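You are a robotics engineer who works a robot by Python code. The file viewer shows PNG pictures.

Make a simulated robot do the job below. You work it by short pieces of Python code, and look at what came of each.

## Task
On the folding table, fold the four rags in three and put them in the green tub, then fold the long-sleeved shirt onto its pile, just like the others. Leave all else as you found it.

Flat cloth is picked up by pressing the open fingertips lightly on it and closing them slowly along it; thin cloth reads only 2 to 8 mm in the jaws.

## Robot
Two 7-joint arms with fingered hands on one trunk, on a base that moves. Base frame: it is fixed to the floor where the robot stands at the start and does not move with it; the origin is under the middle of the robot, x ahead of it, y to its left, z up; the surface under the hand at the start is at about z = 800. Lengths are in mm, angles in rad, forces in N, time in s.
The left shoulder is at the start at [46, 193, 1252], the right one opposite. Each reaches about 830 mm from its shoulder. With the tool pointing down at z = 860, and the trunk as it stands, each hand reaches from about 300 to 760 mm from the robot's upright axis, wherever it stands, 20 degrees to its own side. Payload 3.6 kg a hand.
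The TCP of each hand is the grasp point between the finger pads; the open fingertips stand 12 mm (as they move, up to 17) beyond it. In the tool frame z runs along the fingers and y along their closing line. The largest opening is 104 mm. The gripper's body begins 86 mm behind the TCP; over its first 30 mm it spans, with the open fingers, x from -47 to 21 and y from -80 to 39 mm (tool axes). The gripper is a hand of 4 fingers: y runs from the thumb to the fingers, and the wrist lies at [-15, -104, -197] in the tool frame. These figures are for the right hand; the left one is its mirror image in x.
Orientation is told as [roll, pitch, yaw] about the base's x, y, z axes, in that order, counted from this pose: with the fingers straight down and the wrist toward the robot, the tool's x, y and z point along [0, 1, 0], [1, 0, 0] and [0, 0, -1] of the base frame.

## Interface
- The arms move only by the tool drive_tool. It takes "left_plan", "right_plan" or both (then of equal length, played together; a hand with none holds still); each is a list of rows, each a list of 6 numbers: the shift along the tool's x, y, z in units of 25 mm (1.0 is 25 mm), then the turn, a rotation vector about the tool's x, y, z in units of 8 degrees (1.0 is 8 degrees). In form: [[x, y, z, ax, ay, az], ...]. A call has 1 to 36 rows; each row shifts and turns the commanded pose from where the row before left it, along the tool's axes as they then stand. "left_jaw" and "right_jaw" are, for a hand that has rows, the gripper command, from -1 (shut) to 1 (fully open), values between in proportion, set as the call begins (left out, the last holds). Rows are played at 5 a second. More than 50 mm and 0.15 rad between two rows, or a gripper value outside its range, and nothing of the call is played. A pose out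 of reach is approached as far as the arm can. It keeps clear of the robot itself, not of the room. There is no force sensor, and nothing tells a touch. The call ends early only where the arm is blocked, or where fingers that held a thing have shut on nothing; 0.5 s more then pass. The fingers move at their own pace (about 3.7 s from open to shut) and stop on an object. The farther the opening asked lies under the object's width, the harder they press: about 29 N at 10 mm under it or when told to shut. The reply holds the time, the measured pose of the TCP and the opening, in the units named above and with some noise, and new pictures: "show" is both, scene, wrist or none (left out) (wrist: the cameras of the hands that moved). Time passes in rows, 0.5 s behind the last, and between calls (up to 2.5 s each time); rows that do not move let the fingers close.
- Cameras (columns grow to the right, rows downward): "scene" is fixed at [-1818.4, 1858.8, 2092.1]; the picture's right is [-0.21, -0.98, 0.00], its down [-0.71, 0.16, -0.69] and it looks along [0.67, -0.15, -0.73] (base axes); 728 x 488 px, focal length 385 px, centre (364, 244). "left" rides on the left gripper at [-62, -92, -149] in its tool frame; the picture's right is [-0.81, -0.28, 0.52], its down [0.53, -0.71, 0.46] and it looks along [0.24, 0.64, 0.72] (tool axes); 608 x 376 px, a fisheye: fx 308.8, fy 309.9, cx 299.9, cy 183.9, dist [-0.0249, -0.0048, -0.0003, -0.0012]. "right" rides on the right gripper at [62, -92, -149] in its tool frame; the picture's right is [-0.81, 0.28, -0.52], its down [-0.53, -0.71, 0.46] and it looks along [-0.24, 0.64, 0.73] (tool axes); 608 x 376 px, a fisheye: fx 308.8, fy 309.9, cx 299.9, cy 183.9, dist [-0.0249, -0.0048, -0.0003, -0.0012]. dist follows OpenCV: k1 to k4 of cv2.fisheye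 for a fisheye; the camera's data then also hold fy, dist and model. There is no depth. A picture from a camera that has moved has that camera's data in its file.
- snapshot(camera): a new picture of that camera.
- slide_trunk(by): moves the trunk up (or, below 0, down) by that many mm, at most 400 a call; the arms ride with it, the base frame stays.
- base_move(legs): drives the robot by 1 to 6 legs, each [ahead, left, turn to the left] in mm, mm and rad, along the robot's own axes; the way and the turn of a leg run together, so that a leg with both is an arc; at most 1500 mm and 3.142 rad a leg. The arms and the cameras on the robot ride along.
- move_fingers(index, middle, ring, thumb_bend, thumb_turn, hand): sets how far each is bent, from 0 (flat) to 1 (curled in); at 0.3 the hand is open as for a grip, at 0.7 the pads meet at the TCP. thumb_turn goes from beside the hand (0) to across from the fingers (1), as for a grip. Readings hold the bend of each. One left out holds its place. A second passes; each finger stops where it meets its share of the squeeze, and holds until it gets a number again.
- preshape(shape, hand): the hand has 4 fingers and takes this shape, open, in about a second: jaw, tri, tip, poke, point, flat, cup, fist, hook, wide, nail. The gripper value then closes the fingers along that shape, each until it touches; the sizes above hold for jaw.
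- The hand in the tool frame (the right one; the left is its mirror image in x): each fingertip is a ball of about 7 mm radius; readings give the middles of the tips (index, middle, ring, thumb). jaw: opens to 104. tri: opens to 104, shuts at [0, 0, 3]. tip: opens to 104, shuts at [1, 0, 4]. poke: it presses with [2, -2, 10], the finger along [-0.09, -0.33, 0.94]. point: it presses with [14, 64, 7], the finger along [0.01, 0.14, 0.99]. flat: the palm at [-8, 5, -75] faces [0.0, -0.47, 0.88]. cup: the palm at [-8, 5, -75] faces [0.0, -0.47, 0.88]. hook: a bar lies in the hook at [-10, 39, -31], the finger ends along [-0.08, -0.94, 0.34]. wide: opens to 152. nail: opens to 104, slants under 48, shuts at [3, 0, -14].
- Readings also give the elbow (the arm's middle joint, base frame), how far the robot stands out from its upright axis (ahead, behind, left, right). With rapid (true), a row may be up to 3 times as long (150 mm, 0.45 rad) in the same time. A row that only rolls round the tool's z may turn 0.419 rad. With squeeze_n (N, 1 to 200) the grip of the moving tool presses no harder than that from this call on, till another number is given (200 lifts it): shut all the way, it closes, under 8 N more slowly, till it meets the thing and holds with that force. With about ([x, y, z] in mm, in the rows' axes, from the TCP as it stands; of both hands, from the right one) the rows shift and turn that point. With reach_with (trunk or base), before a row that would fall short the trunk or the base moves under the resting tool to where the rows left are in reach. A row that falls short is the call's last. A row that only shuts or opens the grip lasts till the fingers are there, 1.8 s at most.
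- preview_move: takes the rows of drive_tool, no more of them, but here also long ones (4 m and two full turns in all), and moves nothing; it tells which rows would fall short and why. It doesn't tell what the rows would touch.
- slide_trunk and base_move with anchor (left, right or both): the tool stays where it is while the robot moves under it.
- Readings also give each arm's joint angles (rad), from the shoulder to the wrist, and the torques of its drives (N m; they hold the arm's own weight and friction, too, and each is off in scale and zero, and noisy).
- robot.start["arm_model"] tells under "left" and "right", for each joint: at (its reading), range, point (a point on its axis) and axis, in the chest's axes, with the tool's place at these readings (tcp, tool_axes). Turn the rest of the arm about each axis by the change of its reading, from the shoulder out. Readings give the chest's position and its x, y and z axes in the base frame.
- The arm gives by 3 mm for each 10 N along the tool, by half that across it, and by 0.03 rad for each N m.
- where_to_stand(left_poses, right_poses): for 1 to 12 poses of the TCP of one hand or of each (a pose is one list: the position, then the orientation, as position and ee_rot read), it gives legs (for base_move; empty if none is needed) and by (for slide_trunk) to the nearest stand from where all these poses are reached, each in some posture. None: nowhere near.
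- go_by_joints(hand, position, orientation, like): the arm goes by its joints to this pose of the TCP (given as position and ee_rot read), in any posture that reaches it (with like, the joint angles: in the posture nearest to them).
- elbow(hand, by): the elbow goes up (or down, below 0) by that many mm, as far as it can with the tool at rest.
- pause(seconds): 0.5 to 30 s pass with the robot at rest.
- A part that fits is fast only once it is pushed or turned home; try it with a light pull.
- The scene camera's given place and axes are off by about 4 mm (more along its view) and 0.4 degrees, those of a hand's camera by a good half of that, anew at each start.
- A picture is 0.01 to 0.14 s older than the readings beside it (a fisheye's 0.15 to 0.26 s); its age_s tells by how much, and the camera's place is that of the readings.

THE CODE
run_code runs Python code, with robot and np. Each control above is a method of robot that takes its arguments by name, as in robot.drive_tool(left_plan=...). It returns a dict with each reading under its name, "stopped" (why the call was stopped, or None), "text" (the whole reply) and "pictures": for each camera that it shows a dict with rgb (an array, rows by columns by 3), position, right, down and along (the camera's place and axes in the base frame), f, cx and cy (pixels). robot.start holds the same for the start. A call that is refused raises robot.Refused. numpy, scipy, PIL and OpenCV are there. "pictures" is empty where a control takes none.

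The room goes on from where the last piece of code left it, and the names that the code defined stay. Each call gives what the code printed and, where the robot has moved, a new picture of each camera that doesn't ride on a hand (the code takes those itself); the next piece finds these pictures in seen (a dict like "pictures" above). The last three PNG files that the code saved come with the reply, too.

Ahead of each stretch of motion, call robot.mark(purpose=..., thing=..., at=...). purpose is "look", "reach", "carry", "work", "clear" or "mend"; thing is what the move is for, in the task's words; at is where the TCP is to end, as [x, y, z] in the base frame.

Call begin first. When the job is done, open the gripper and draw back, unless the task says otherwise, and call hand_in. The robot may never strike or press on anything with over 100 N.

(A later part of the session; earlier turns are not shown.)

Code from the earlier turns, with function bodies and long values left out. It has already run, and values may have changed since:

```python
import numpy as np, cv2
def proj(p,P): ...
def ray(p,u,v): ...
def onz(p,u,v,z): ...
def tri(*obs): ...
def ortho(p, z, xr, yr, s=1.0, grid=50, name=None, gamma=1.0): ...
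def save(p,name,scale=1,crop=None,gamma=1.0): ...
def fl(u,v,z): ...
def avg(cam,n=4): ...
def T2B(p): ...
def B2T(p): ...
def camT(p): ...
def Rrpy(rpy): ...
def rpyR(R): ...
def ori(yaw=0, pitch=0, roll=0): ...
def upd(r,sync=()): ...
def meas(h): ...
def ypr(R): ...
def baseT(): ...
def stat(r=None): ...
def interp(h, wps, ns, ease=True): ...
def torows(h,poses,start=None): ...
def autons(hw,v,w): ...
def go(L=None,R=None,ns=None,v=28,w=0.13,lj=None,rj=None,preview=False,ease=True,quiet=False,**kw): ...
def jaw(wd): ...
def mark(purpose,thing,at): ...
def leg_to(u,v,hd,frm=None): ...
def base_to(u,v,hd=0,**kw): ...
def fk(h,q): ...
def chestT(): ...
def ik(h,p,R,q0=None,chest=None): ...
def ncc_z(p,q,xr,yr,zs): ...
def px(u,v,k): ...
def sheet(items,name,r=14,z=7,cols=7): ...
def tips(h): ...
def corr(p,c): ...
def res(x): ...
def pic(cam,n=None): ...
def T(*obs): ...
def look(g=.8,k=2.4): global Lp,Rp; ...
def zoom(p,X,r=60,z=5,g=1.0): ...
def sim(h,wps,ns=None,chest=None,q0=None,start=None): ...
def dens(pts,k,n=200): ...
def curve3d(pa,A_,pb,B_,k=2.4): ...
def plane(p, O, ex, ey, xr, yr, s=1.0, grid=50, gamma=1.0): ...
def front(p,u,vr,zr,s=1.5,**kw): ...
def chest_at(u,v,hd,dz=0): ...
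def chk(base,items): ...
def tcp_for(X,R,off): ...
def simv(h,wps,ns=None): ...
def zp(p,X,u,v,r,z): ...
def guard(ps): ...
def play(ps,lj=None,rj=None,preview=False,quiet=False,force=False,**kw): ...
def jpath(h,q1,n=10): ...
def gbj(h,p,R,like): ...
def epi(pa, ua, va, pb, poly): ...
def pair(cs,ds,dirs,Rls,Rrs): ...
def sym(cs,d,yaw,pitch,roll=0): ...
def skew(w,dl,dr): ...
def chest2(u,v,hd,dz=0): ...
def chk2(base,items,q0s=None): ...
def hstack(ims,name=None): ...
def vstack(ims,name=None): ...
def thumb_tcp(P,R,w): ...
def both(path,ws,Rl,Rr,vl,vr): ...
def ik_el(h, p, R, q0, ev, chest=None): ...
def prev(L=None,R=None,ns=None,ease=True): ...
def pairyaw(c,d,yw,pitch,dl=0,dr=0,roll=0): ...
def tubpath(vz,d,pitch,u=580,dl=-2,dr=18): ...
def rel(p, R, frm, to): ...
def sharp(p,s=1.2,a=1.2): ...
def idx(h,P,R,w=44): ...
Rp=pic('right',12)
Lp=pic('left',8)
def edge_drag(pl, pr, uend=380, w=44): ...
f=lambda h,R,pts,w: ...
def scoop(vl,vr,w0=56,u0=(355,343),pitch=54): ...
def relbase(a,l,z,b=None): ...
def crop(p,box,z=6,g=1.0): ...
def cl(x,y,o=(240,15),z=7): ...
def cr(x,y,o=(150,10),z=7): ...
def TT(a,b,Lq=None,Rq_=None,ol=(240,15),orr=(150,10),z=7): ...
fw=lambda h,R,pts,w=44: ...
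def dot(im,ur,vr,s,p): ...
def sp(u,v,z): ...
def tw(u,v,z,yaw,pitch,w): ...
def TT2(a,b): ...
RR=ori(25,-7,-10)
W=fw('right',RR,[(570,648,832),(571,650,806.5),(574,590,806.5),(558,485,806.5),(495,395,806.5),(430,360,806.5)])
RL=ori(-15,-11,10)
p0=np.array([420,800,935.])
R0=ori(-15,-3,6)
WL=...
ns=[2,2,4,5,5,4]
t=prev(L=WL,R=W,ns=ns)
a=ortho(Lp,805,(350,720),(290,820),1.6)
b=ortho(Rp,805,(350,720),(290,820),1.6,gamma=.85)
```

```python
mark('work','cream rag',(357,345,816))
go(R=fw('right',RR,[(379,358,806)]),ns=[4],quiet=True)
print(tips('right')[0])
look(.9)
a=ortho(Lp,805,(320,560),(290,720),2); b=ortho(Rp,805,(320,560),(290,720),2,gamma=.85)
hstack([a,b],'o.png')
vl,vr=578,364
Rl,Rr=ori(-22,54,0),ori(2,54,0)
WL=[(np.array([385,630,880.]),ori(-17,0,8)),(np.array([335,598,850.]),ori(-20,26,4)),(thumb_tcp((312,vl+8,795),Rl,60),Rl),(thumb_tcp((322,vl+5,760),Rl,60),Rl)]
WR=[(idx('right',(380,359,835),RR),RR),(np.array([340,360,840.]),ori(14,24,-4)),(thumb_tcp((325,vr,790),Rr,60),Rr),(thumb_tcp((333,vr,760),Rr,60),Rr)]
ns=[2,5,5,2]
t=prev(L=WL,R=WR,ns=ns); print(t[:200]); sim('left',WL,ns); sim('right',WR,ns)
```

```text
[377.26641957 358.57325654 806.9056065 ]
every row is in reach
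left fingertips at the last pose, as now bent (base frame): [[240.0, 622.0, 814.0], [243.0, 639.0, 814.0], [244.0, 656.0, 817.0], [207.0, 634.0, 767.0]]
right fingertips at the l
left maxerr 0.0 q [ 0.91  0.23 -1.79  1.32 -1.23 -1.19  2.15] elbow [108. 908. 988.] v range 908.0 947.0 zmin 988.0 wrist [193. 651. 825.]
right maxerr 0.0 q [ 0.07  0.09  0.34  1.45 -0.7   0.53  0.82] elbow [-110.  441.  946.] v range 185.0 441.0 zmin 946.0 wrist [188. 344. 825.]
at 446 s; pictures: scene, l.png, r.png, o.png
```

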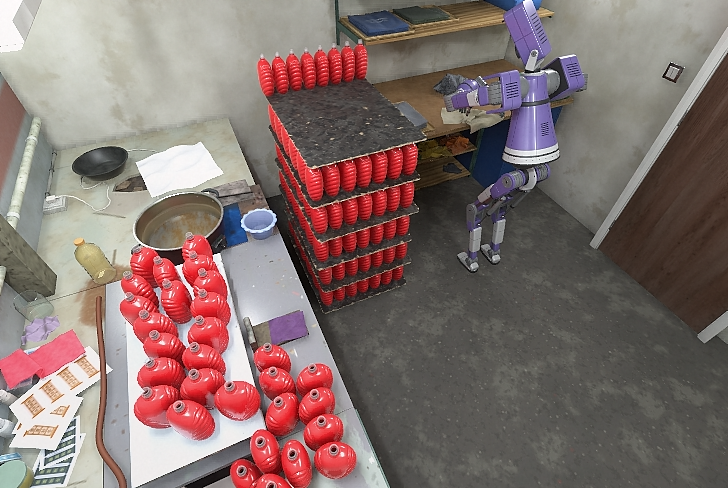

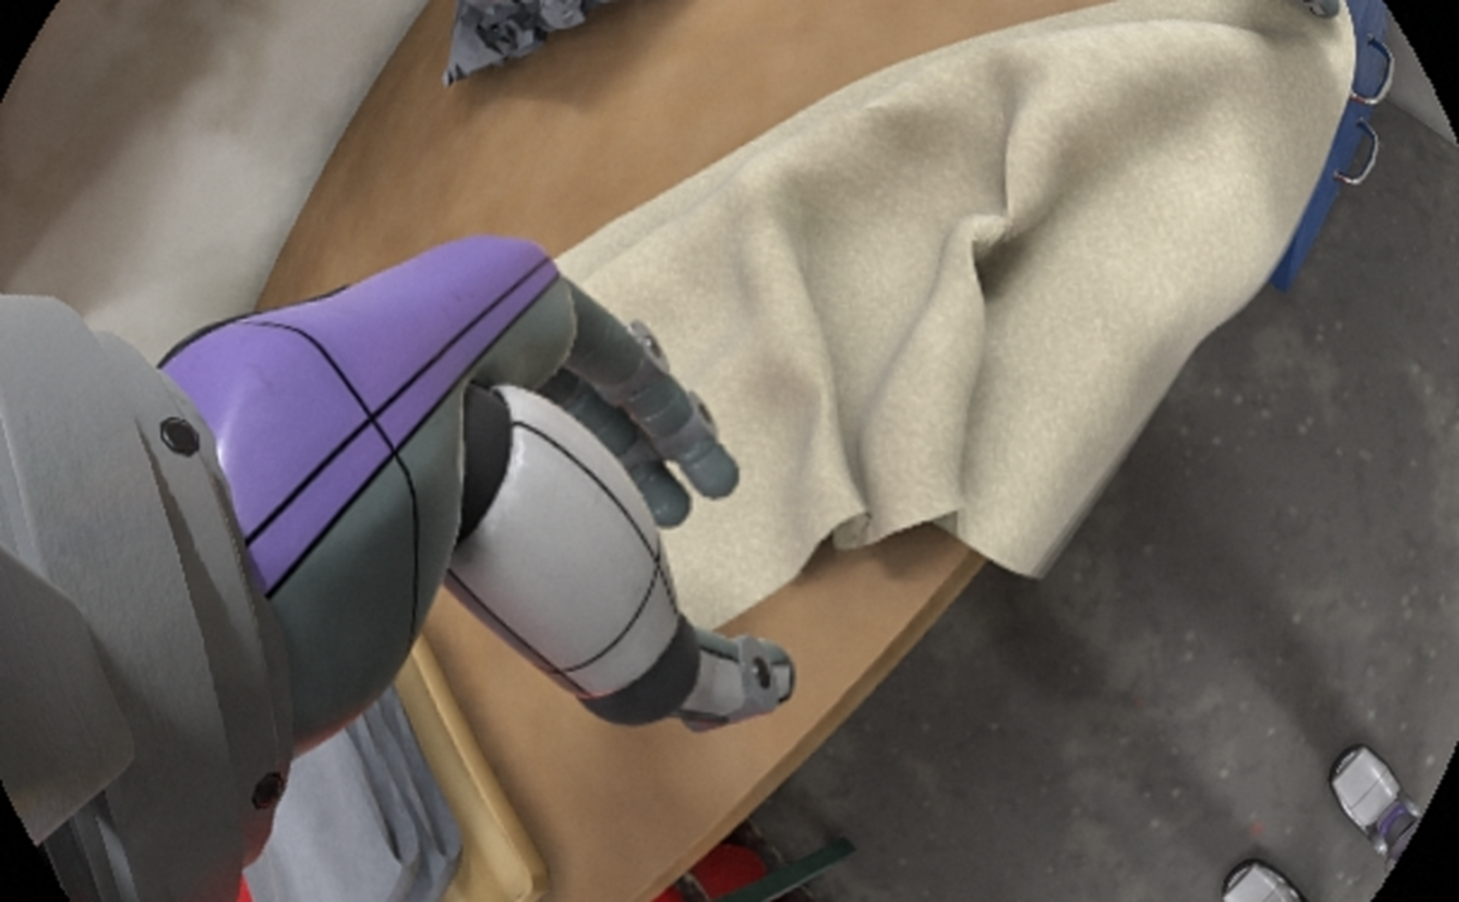

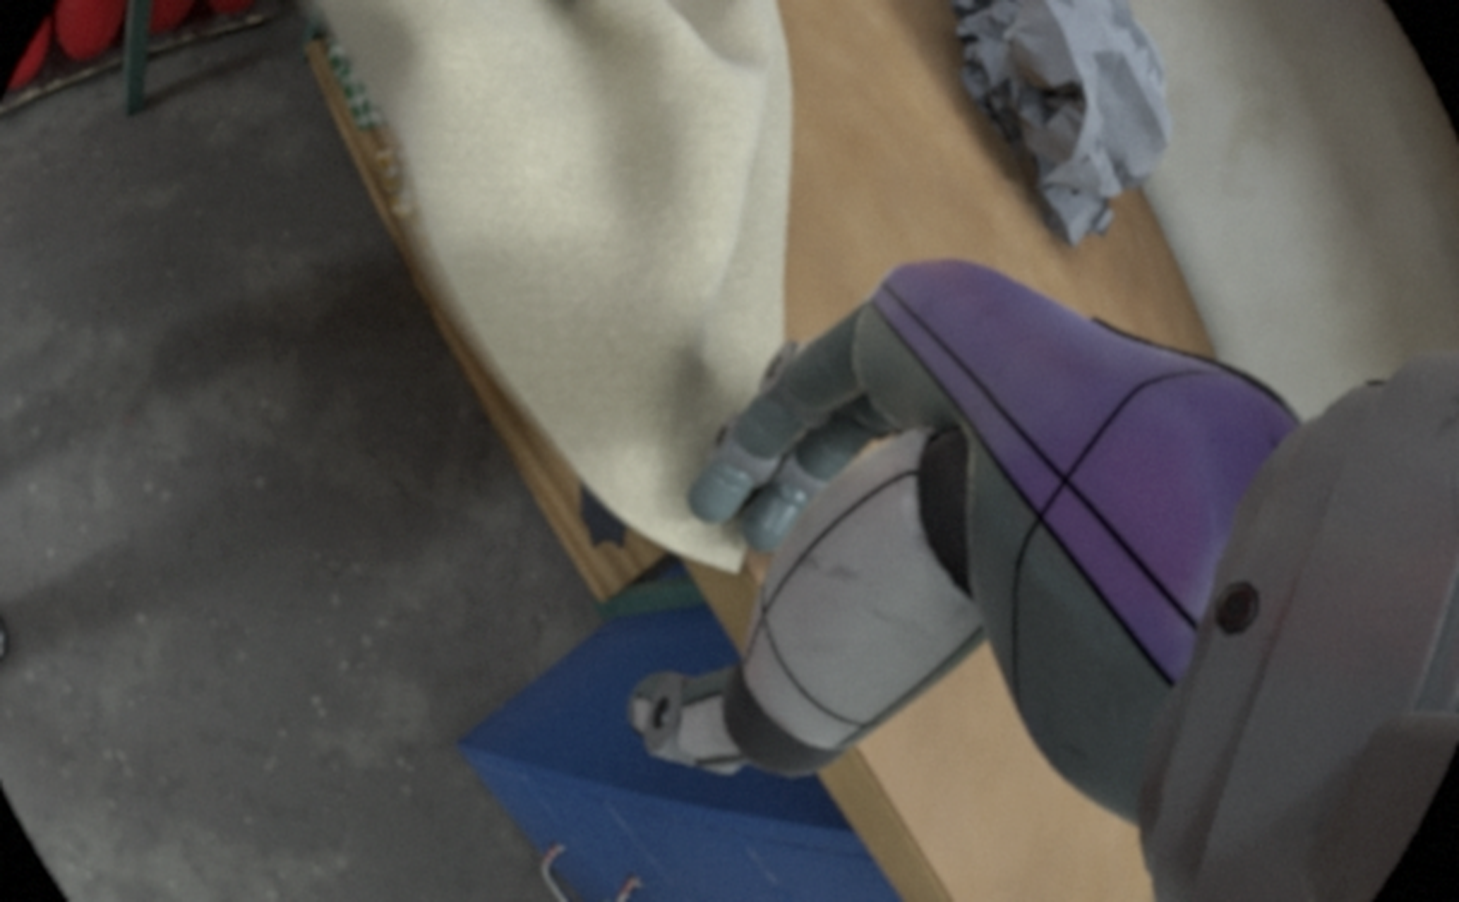

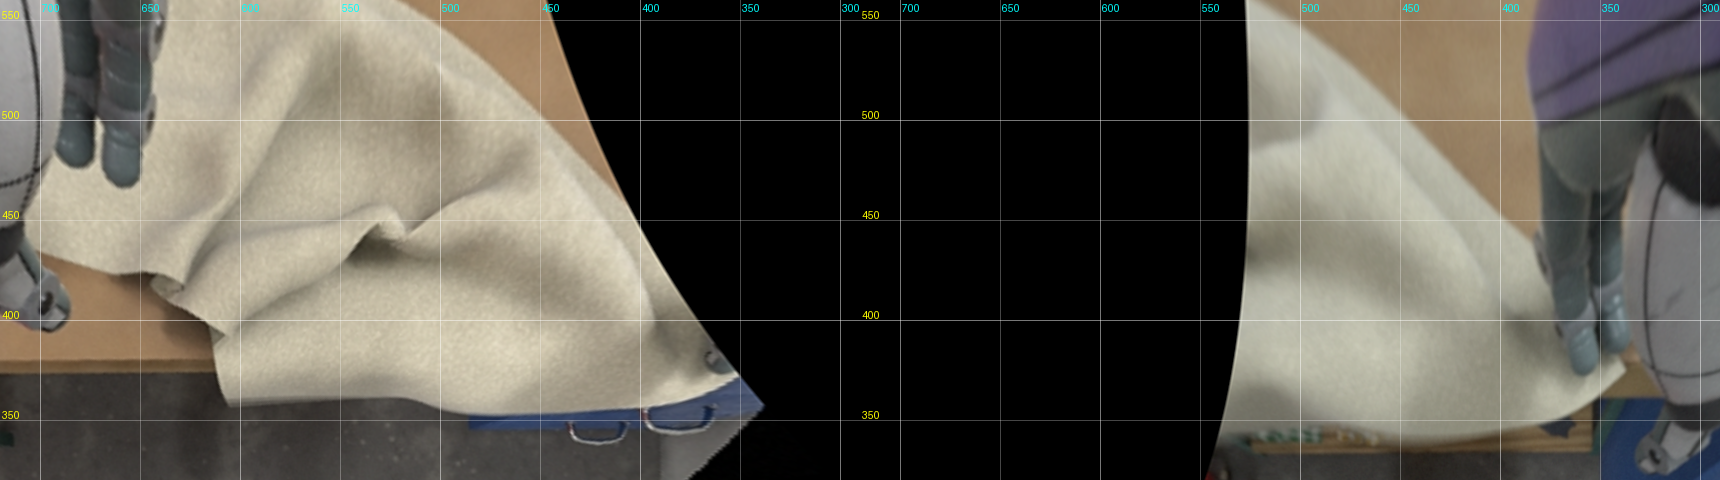

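```python
mark('reach','cream rag',(357,470,795))
r=base_to(-100,480,0,anchor='both')
vl,vr=585,364
Rl,Rr=ori(-12,54,0),ori(12,54,0)
WL=[(np.array([385,630,880.]),ori(-15,0,8)),(np.array([335,598,850.]),ori(-14,26,4)),(thumb_tcp((308,vl+3,795),Rl,80),Rl),(thumb_tcp((315,vl,752),Rl,80),Rl)]
WR=[(idx('right',(380,359,835),RR),RR),(np.array([340,360,840.]),ori(18,24,-4)),(thumb_tcp((322,vr,790),Rr,60),Rr),(thumb_tcp((333,vr,761),Rr,60),Rr)]
ns=[2,5,5,3]
t=prev(L=WL,R=WR,ns=ns); print(t[:50]); sim('left',WL,ns); sim('right',WR,ns)
```

```text
left [403.3 647.7 882.4] ypr [-15.1 -11.1   9.9] err [0. 0. 0.] w 42.4 elbow [ 152.  867. 1122.] q [ 1.31  0.78 -1.28  1.79  0.71 -1.28  0.7 ]
right [354.8 342.2 816. ] ypr [ 24.9  -6.8 -10. ] err [0. 0. 0.] w 44.8 elbow [ 115.   89. 1074.] q [ 1.06  0.76 -1.27  1.88  0.45 -1.13  0.69]
t 450.7 base [-9.98170e+01  4.80327e+02  2.00000e-03] chest [ -73.  477. 1259.]
every row is in reach
left fingertips at the last 
left maxerr 0.0 q [ 0.59  0.67 -1.36  1.57 -1.51 -1.05  2.25] elbow [  19.  842. 1001.] v range 842.0 898.0 zmin 1001.0 wrist [181. 629. 825.]
right maxerr 0.0 q [ 0.47  0.64 -1.13  1.55 -1.63 -0.89  2.28] elbow [ -6. 120. 990.] v range 63.0 120.0 zmin 990.0 wrist [194. 319. 826.]
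at 451 s; pictures: scene
```

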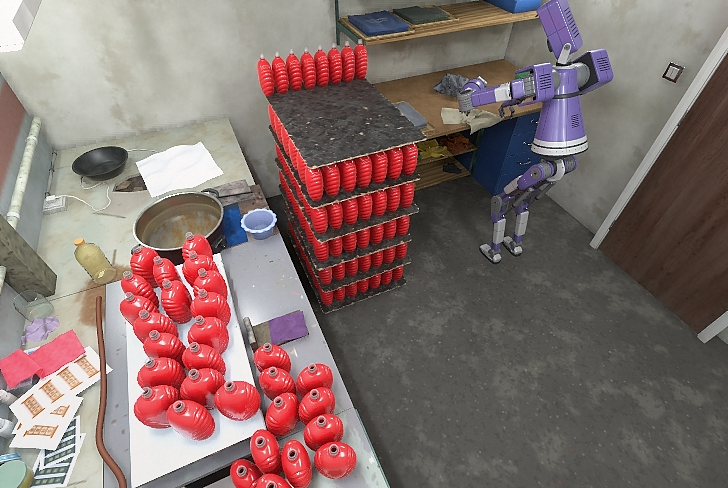

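```python
go(L=WL,R=WR,ns=ns,lj=jaw(80),rj=jaw(60))
look(1.0)
a=front(Lp,360,(300,660),(710,850),3.5); b=front(Rp,360,(300,660),(710,850),3.5,gamma=.8)
vstack([a,b],'o.png')
```

```text
left [341.  579.2 791.8] ypr [-12.  54.   0.] err [ 0.3 -0.4 -0.5] w 80.2 elbow [ 10. 839. 997.] q [ 0.55  0.66 -1.29  1.57 -1.55 -1.01  2.25]
right [353.3 368.4 793.5] ypr [12.3 54.2 -0.1] err [0.5 0.1 0.3] w 59.4 elbow [-20. 126. 984.] q [ 0.41  0.61 -1.03  1.55 -1.7  -0.83  2.29]
t 454.4 base [-9.98170e+01  4.80327e+02  2.00000e-03] chest [ -73.  477. 1258.]
at 454 s; pictures: scene, l.png, r.png, o.png
```

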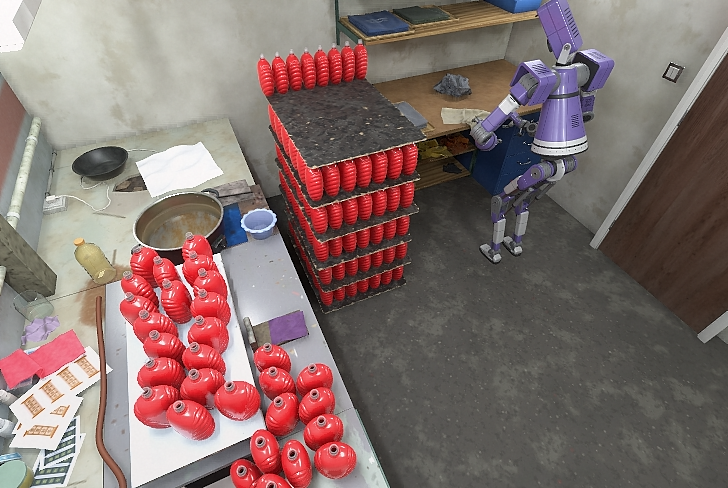

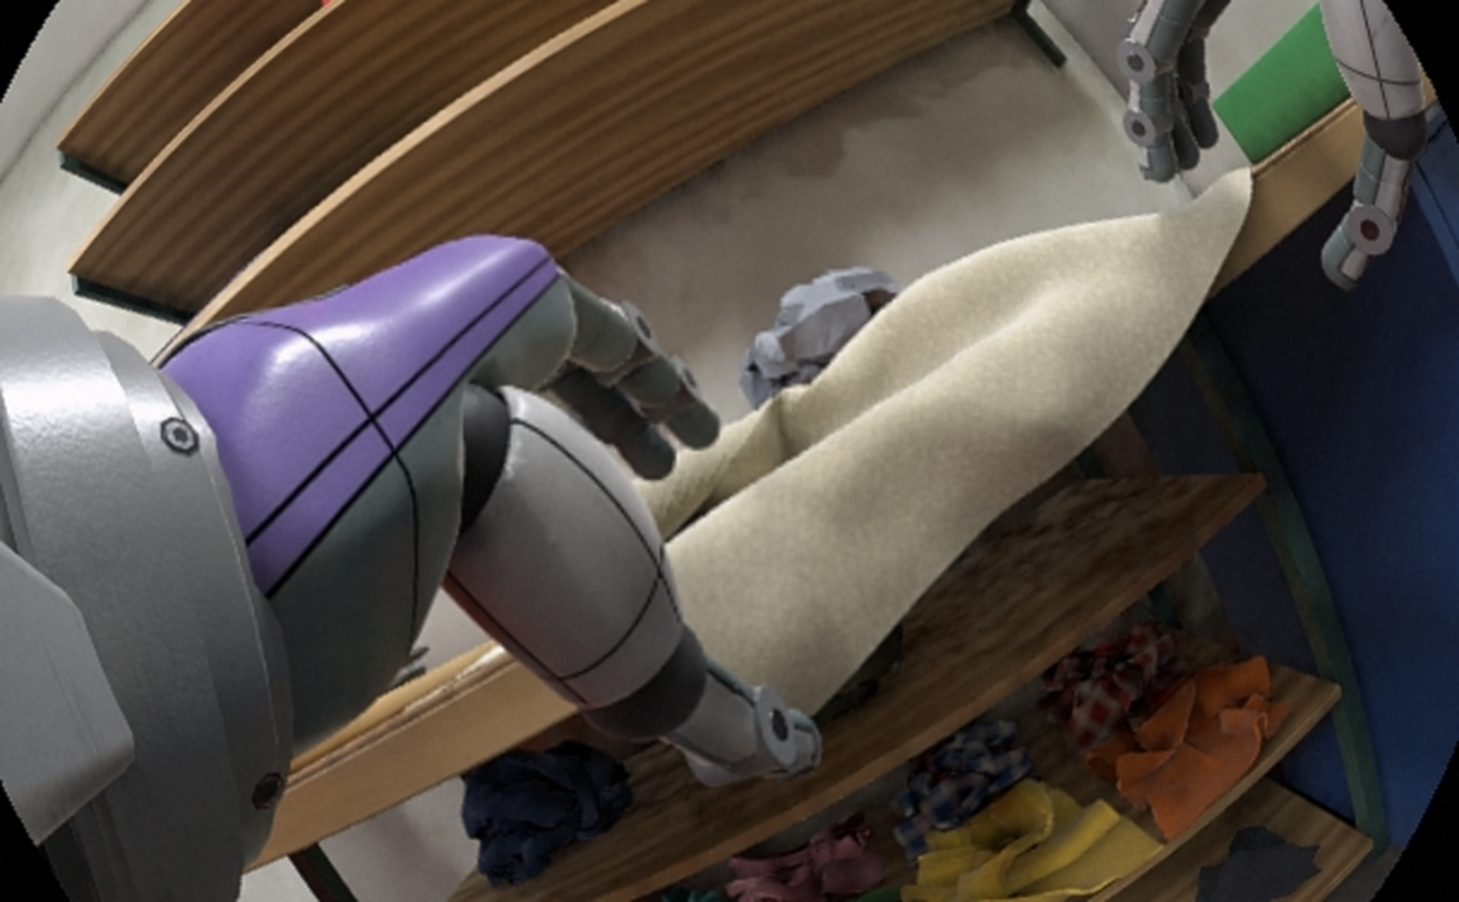

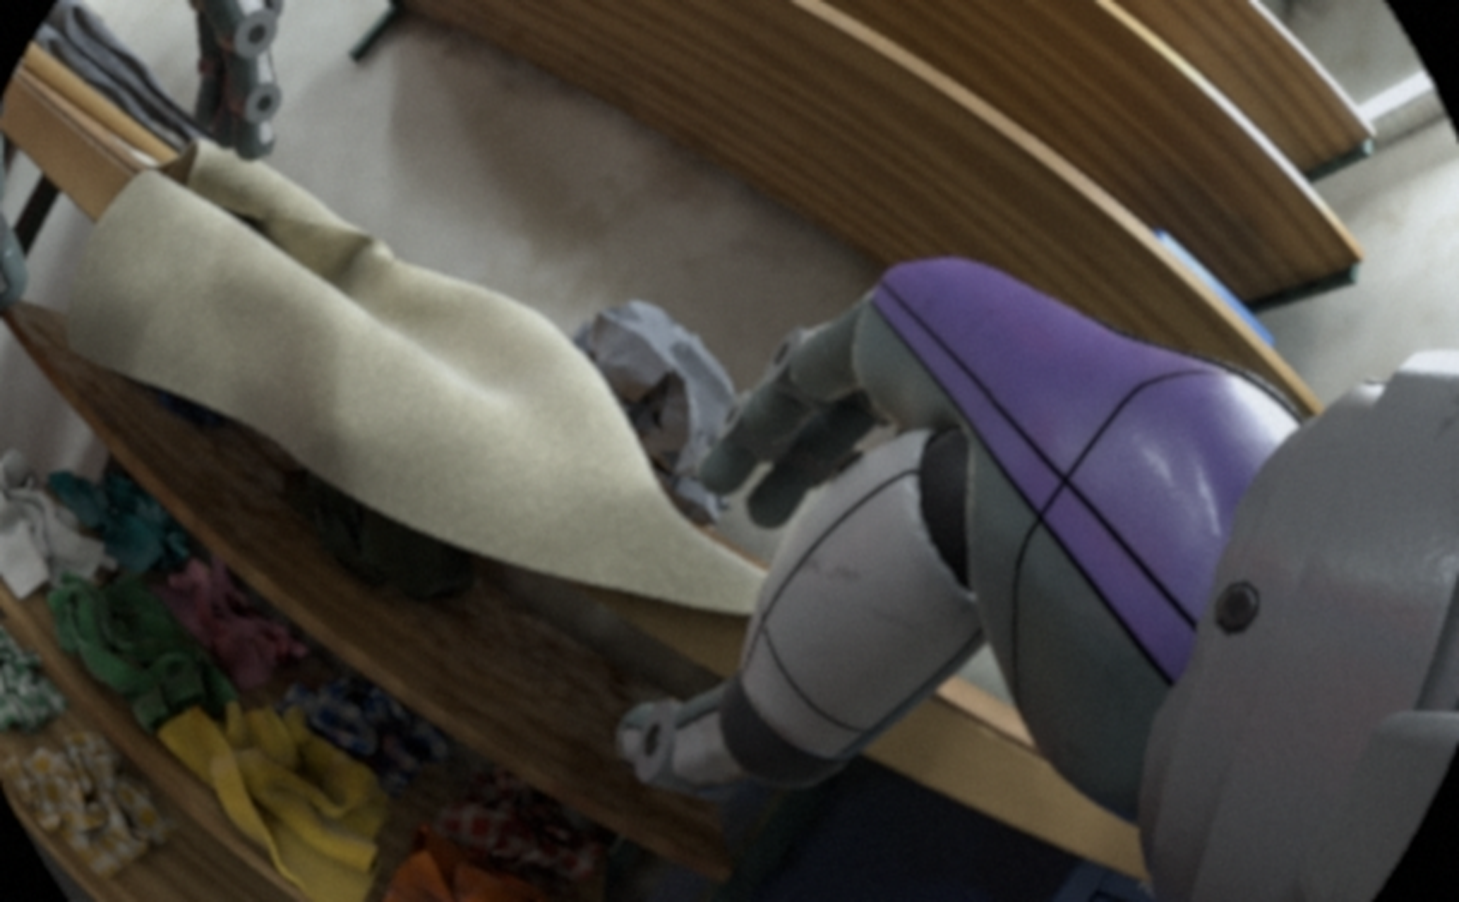

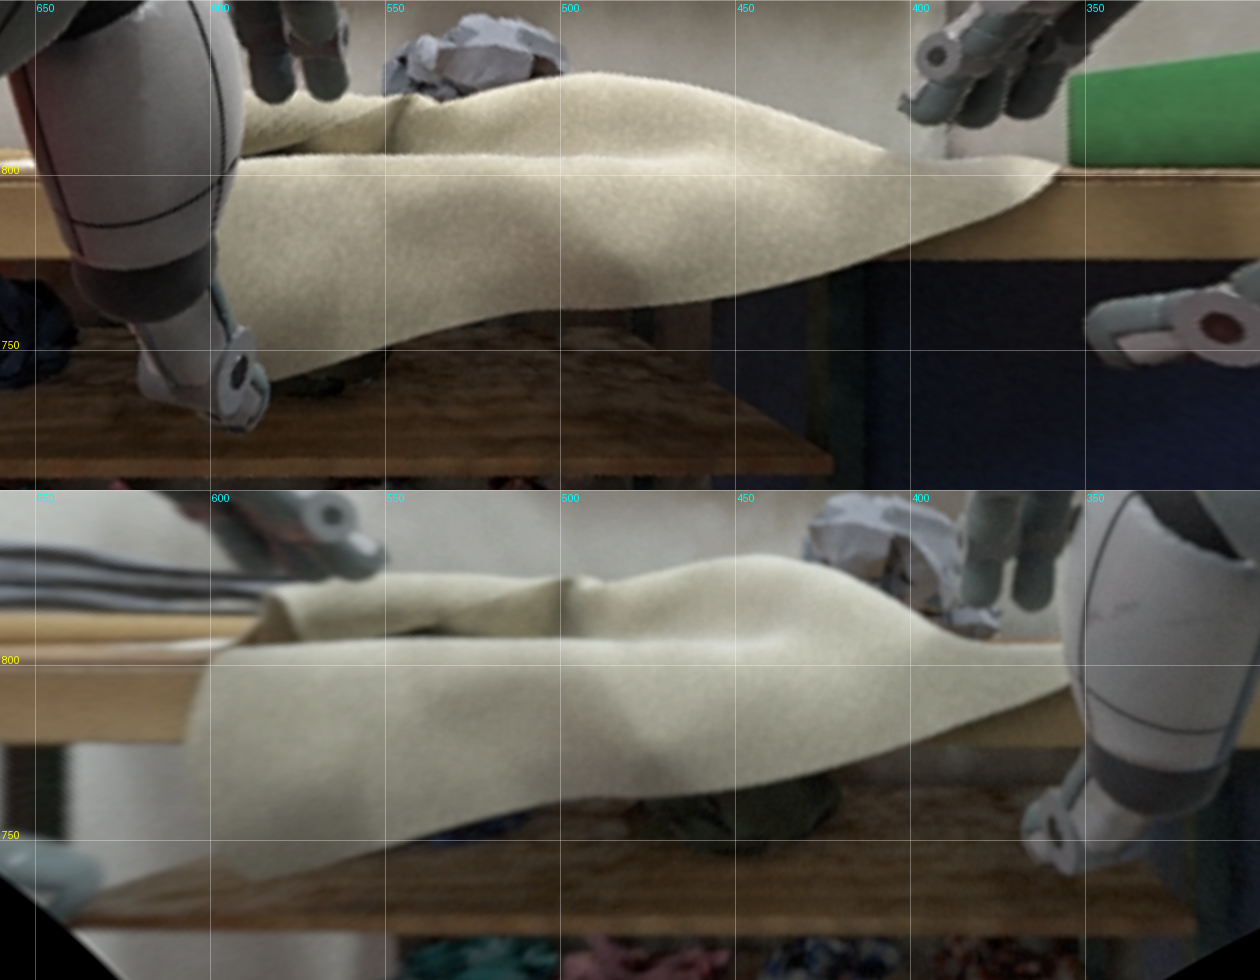

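```python
vl,vr=577,368
WL=[tw(330,vl,728,-12,60,95),tw(362,vl,726,-12,61,100),tw(374,vl,733,-12,61,100)]
WR=[tw(340,vr,761,12,54,60),tw(358,vr,762,12,54,60),tw(369,vr,766,12,54,60)]
ns=[3,3,2]
t=prev(L=WL,R=WR,ns=ns); print(t[:50]); sim('left',WL,ns)
WL2=[tw(372,vl,746,-12,60,89),tw(360,vl,753,-12,59,78),tw(348,vl,761,-12,58,67),tw(339,vl,772,-12,57,56),tw(333,vl,783,-12,56,45),tw(331,vl,793,-12,55,34),tw(331,vl,800,-12,54,22),tw(333,vl,805,-12,54,11),tw(335,vl,808,-12,54,2),tw(335,vl,808,-12,54,2)]
WR2=[tw(372,vr,774,12,54,49),tw(372.5,vr,786,12,54,38),tw(372.5,vr,797,12,54,27),tw(374,vr,805,12,54,15),tw(377,vr,809,12,54,4)]+[tw(377,vr,809,12,54,2)]*5
if t.startswith('every'):
    mark('reach','cream rag',(360,472,815))
    go(L=WL,R=WR,ns=ns,lj=jaw(100),quiet=True)
    go(L=WL2,R=WR2,ns=[2]*10,lj=-1,rj=-1,squeeze_n=15,ease=False)
look(1.0)
```

```text
every row is in reach
left fingertips at the last 
left maxerr 0.0 q [ 0.67  0.51 -1.32  1.25 -1.69 -1.05  2.48] elbow [ 47. 797. 984.] v range 796.0 832.0 zmin 982.0 wrist [237. 621. 797.]
left [339.3 576.  816.7] ypr [-11.9  54.2   0. ] err [ 1.1 -0.3 -0.1] w 0.0 elbow [   8.  850. 1003.] q [ 0.55  0.7  -1.28  1.68 -1.49 -1.01  2.16]
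right [380.  367.9 816.9] ypr [12.2 54.2 -0.1] err [-0.2 -0.7 -0.9] w 0.0 elbow [ -9. 123. 986.] q [ 0.44  0.62 -0.98  1.6  -1.62 -0.76  2.21]
t 460.8 base [-9.98170e+01  4.80327e+02  2.00000e-03] chest [ -73.  477. 1258.]
at 461 s; pictures: scene, l.png, r.png
```

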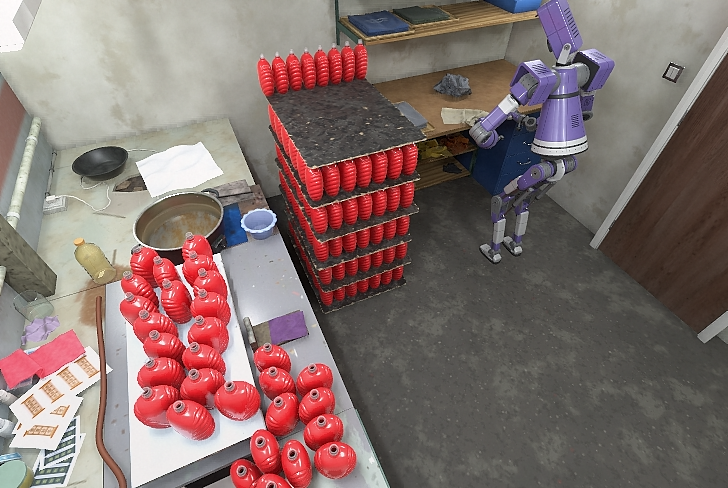

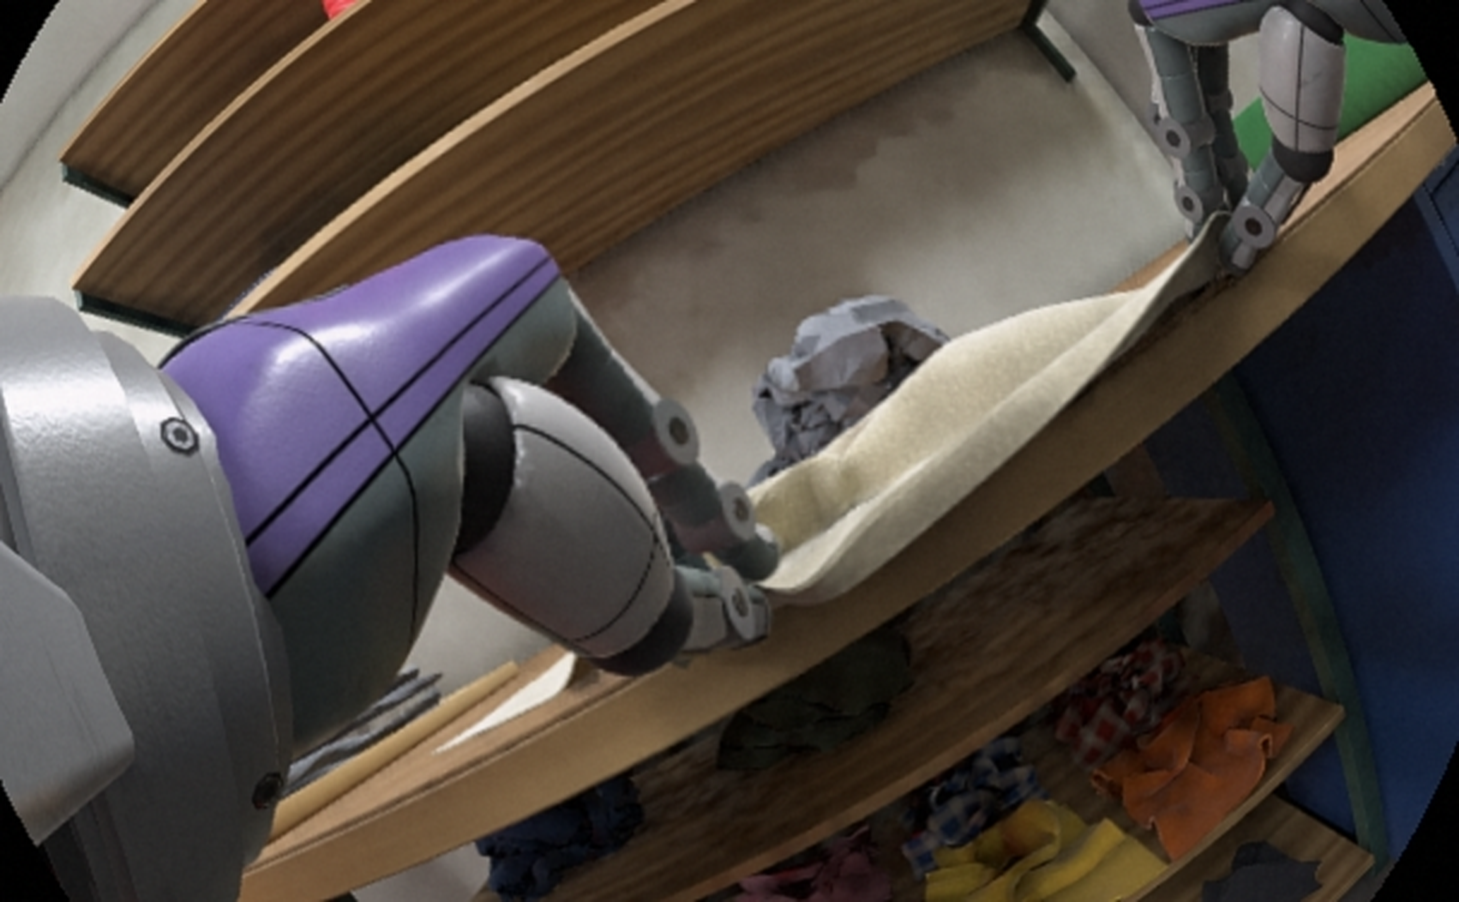

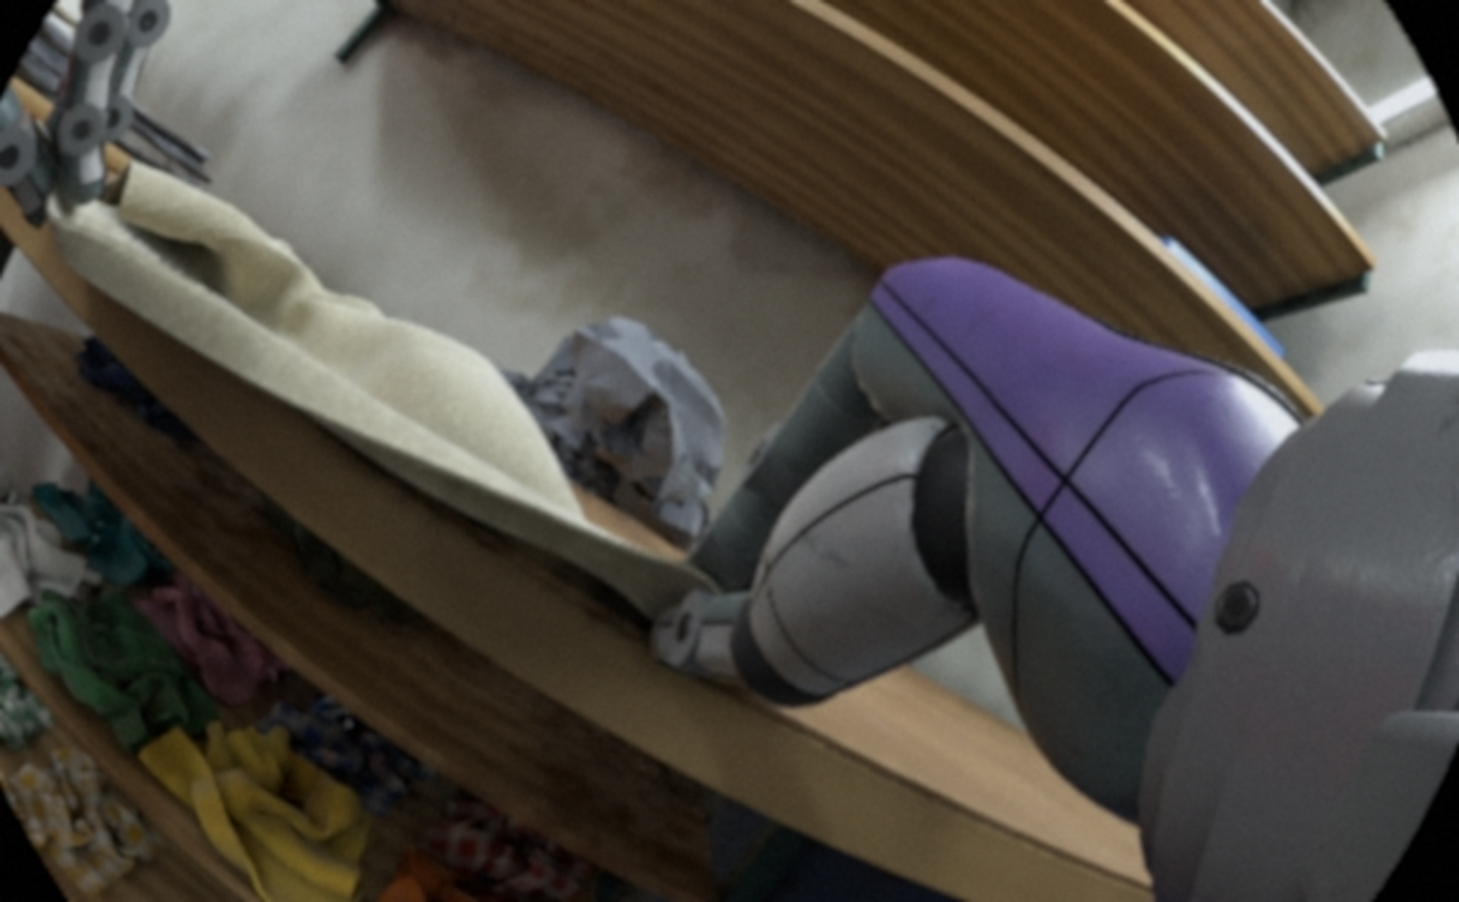

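```python
a=crop(Lp,(265,205,345,285),9,.7); b=crop(Rp,(0,50,80,130),9,.6)
hstack([a,b],'o.png')
print(tips('left'))
```

```text
[[339.15676783 567.78436864 814.22849286]
 [346.31443051 584.77603075 814.65426688]
 [344.86162181 602.758511   816.61889177]
 [335.02585123 577.33731201 804.8745204 ]]
at 461 s; pictures: o.png
```

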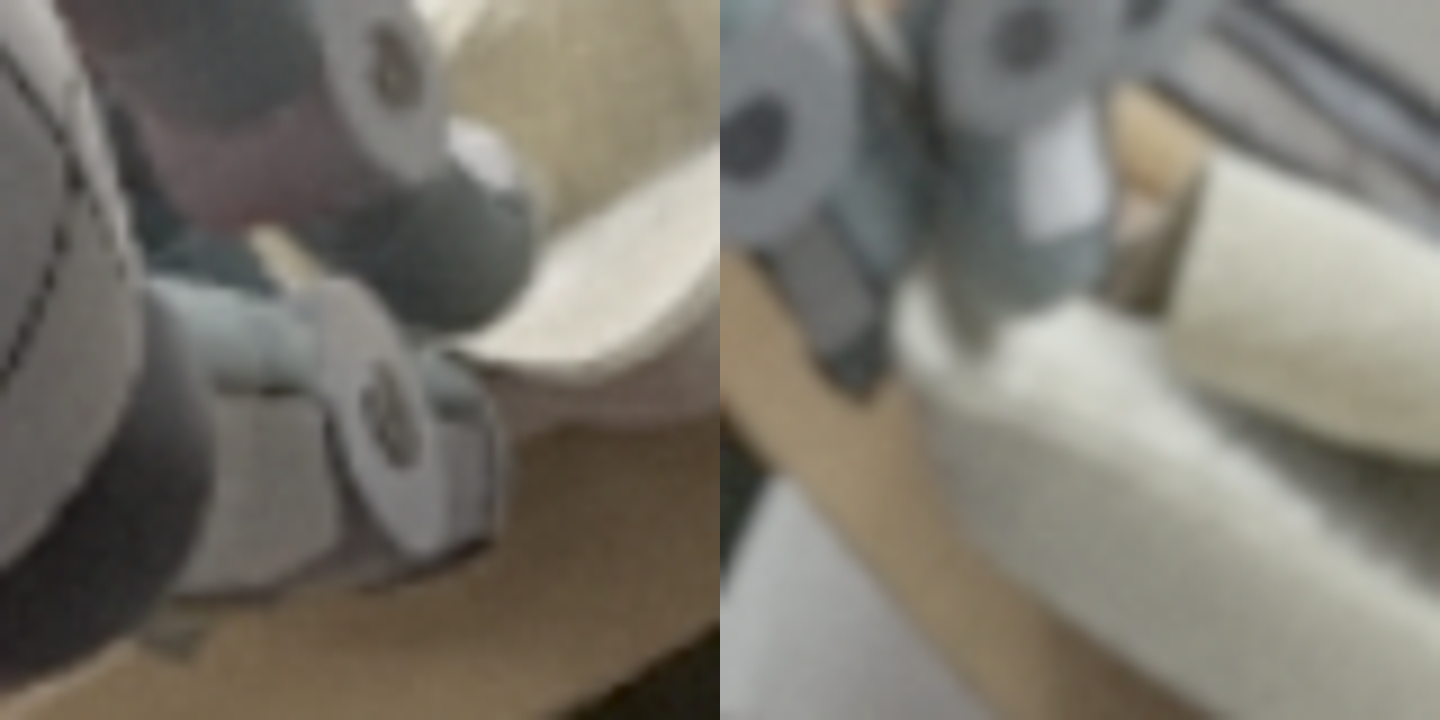

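```python
mark('mend','cream rag',(361,576,815))
go(L=[tw(343,vl,806,-12,54,2),tw(352,vl,803,-12,54,12),tw(358,vl,802,-12,54,16)],ns=[1,2,2],lj=jaw(16),ease=False,quiet=True)
look(1.0)
a=crop(Lp,(255,185,355,285),7,.7); b=crop(Rp,(0,40,100,140),7,.6)
hstack([a,b],'o.png')
```

```text
at 462 s; pictures: scene, l.png, r.png, o.png
```

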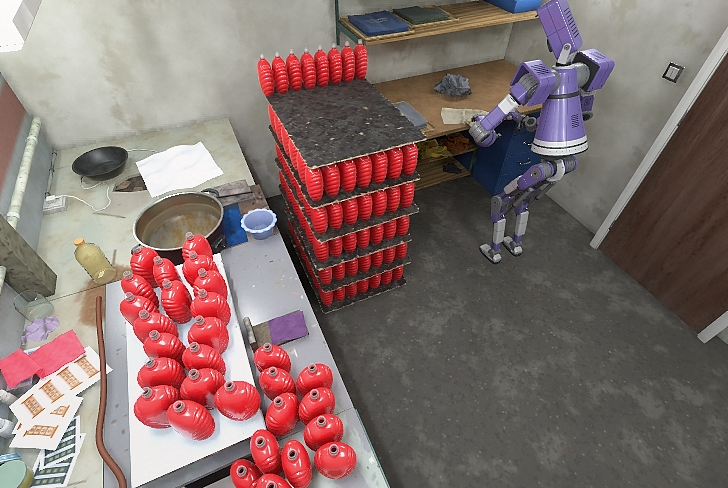

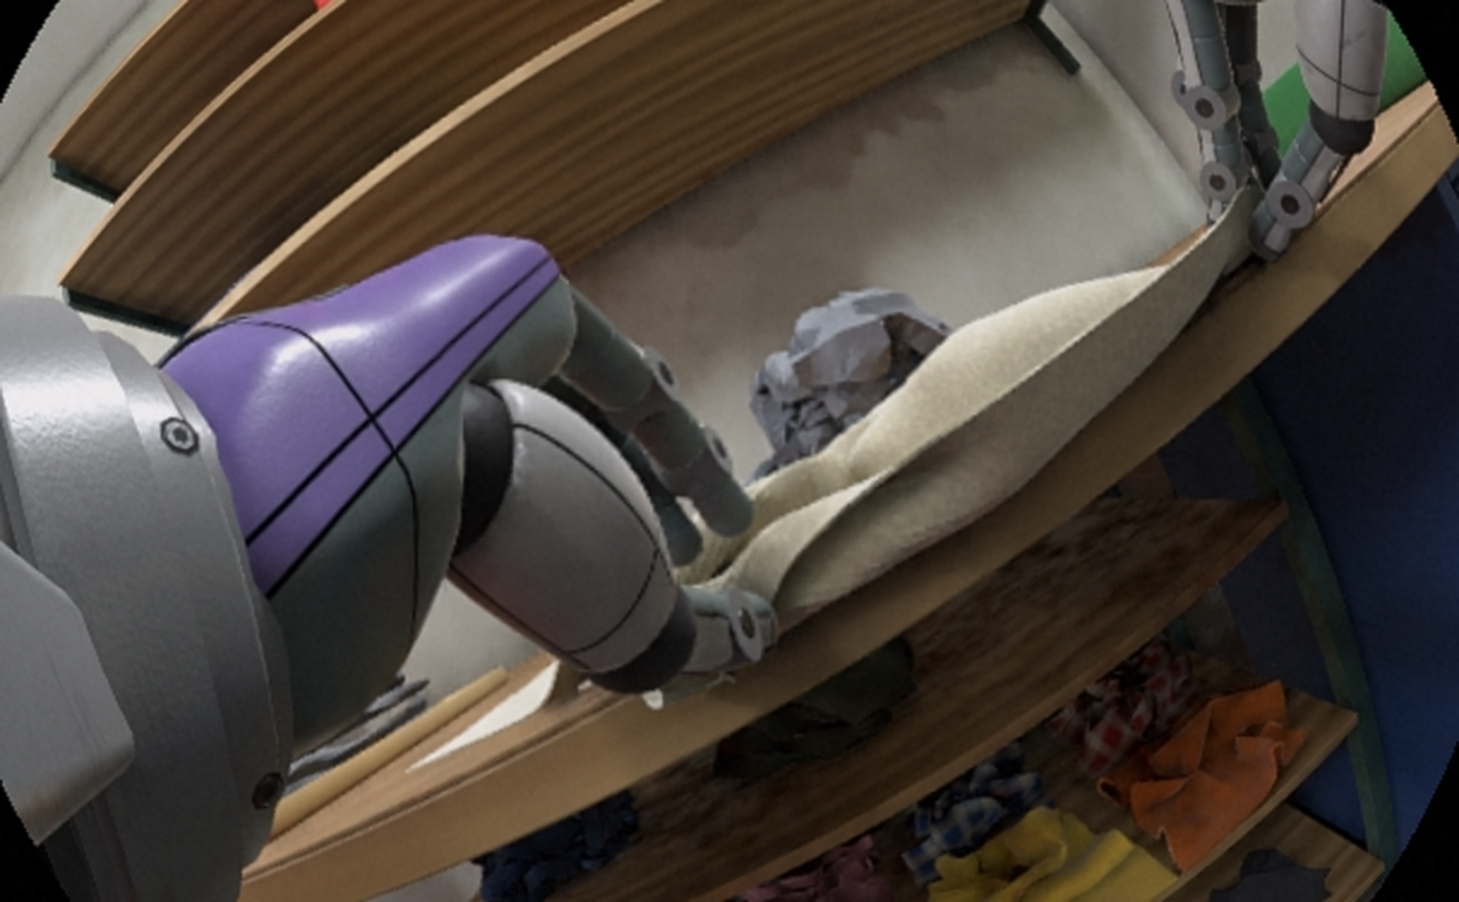

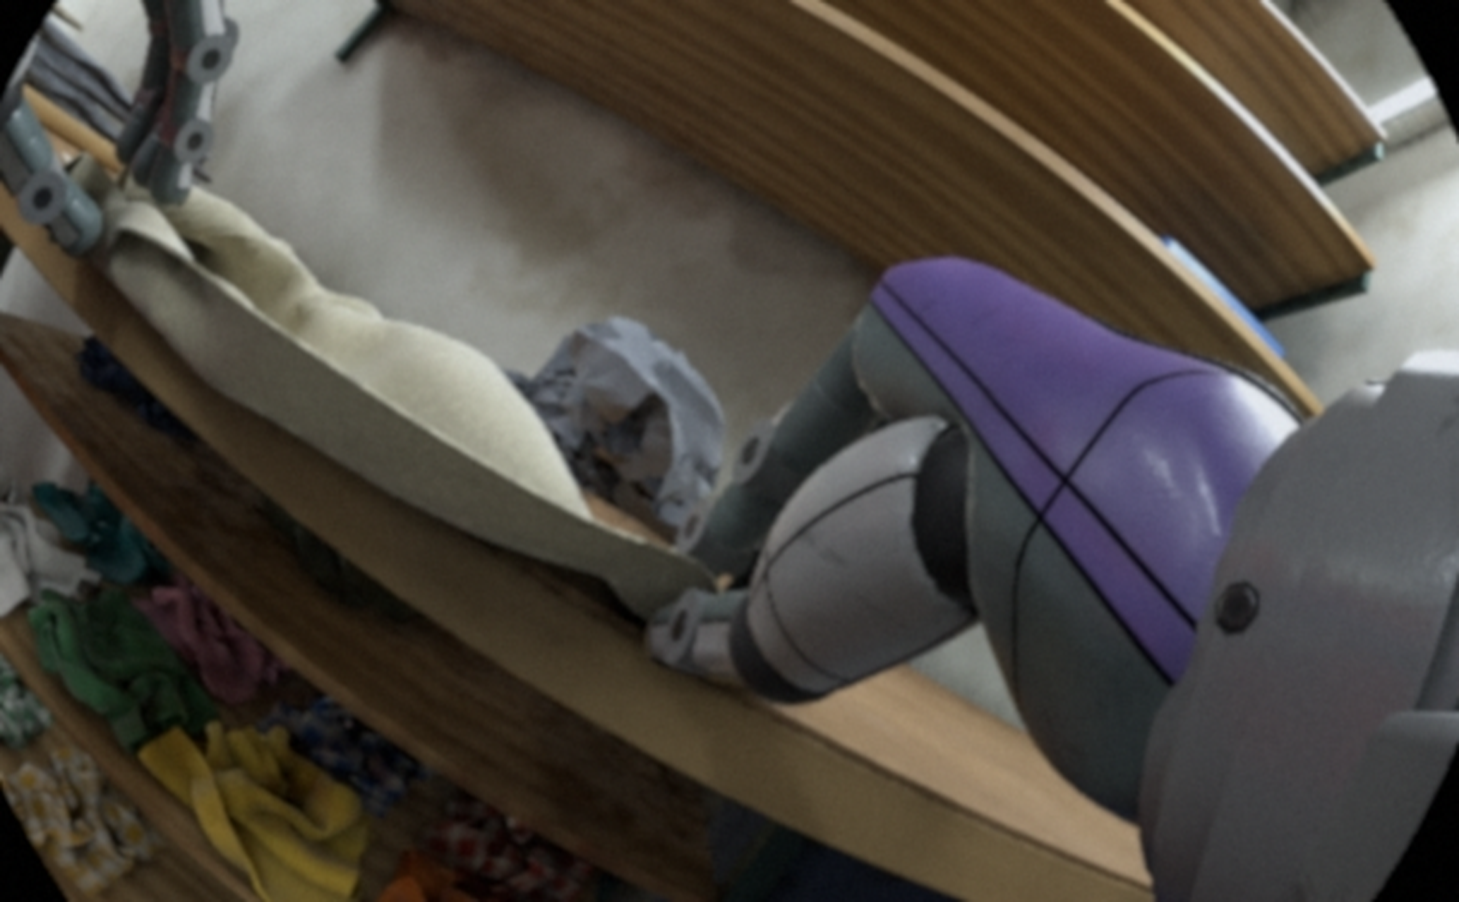

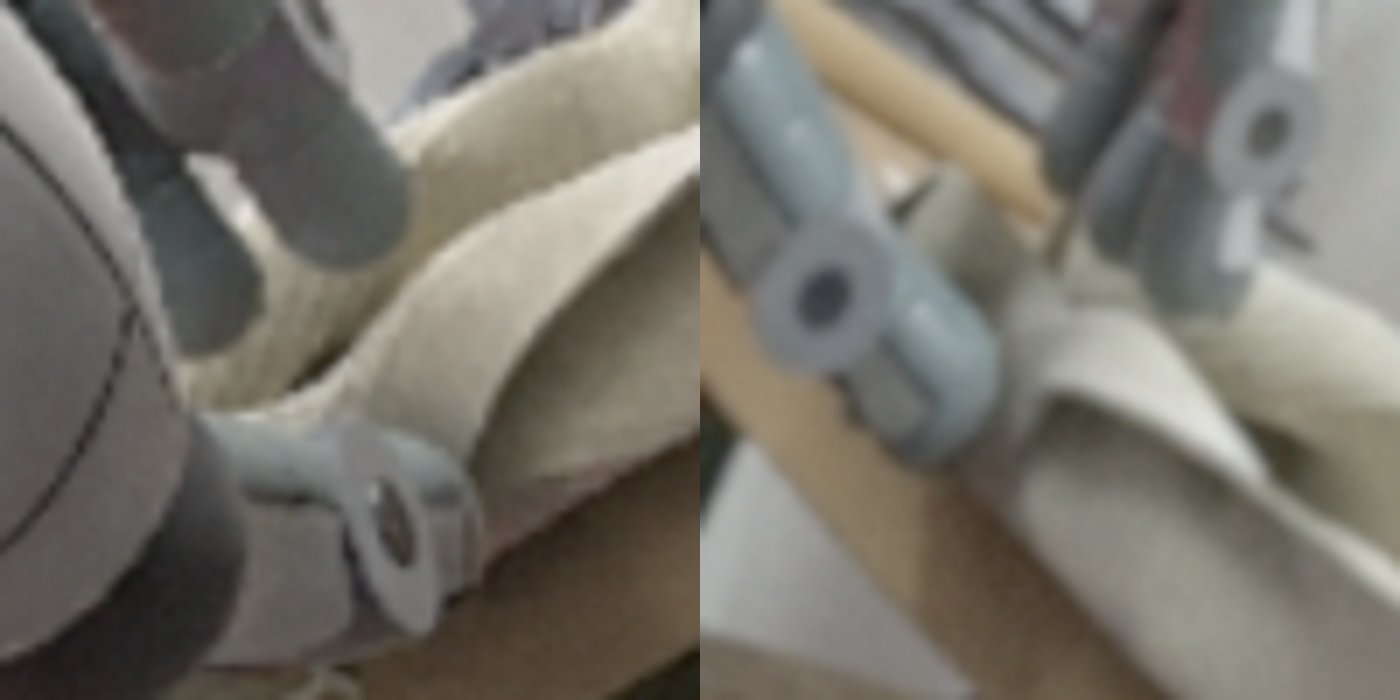

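```python
mark('mend','cream rag',(345,576,785))
go(L=[tw(330,vl,798,-12,55,32),tw(318,vl,775,-12,57,55),tw(326,vl,738,-12,60,90)],ns=[3,4,6],lj=jaw(92),ease=False,quiet=True)
look(1.0)
a=front(Lp,362,(400,660),(710,850),4.5); b=front(Rp,362,(400,660),(710,850),4.5,gamma=.8)
vstack([a,b],'o.png')
```

```text
at 466 s; pictures: scene, l.png, r.png, o.png
```

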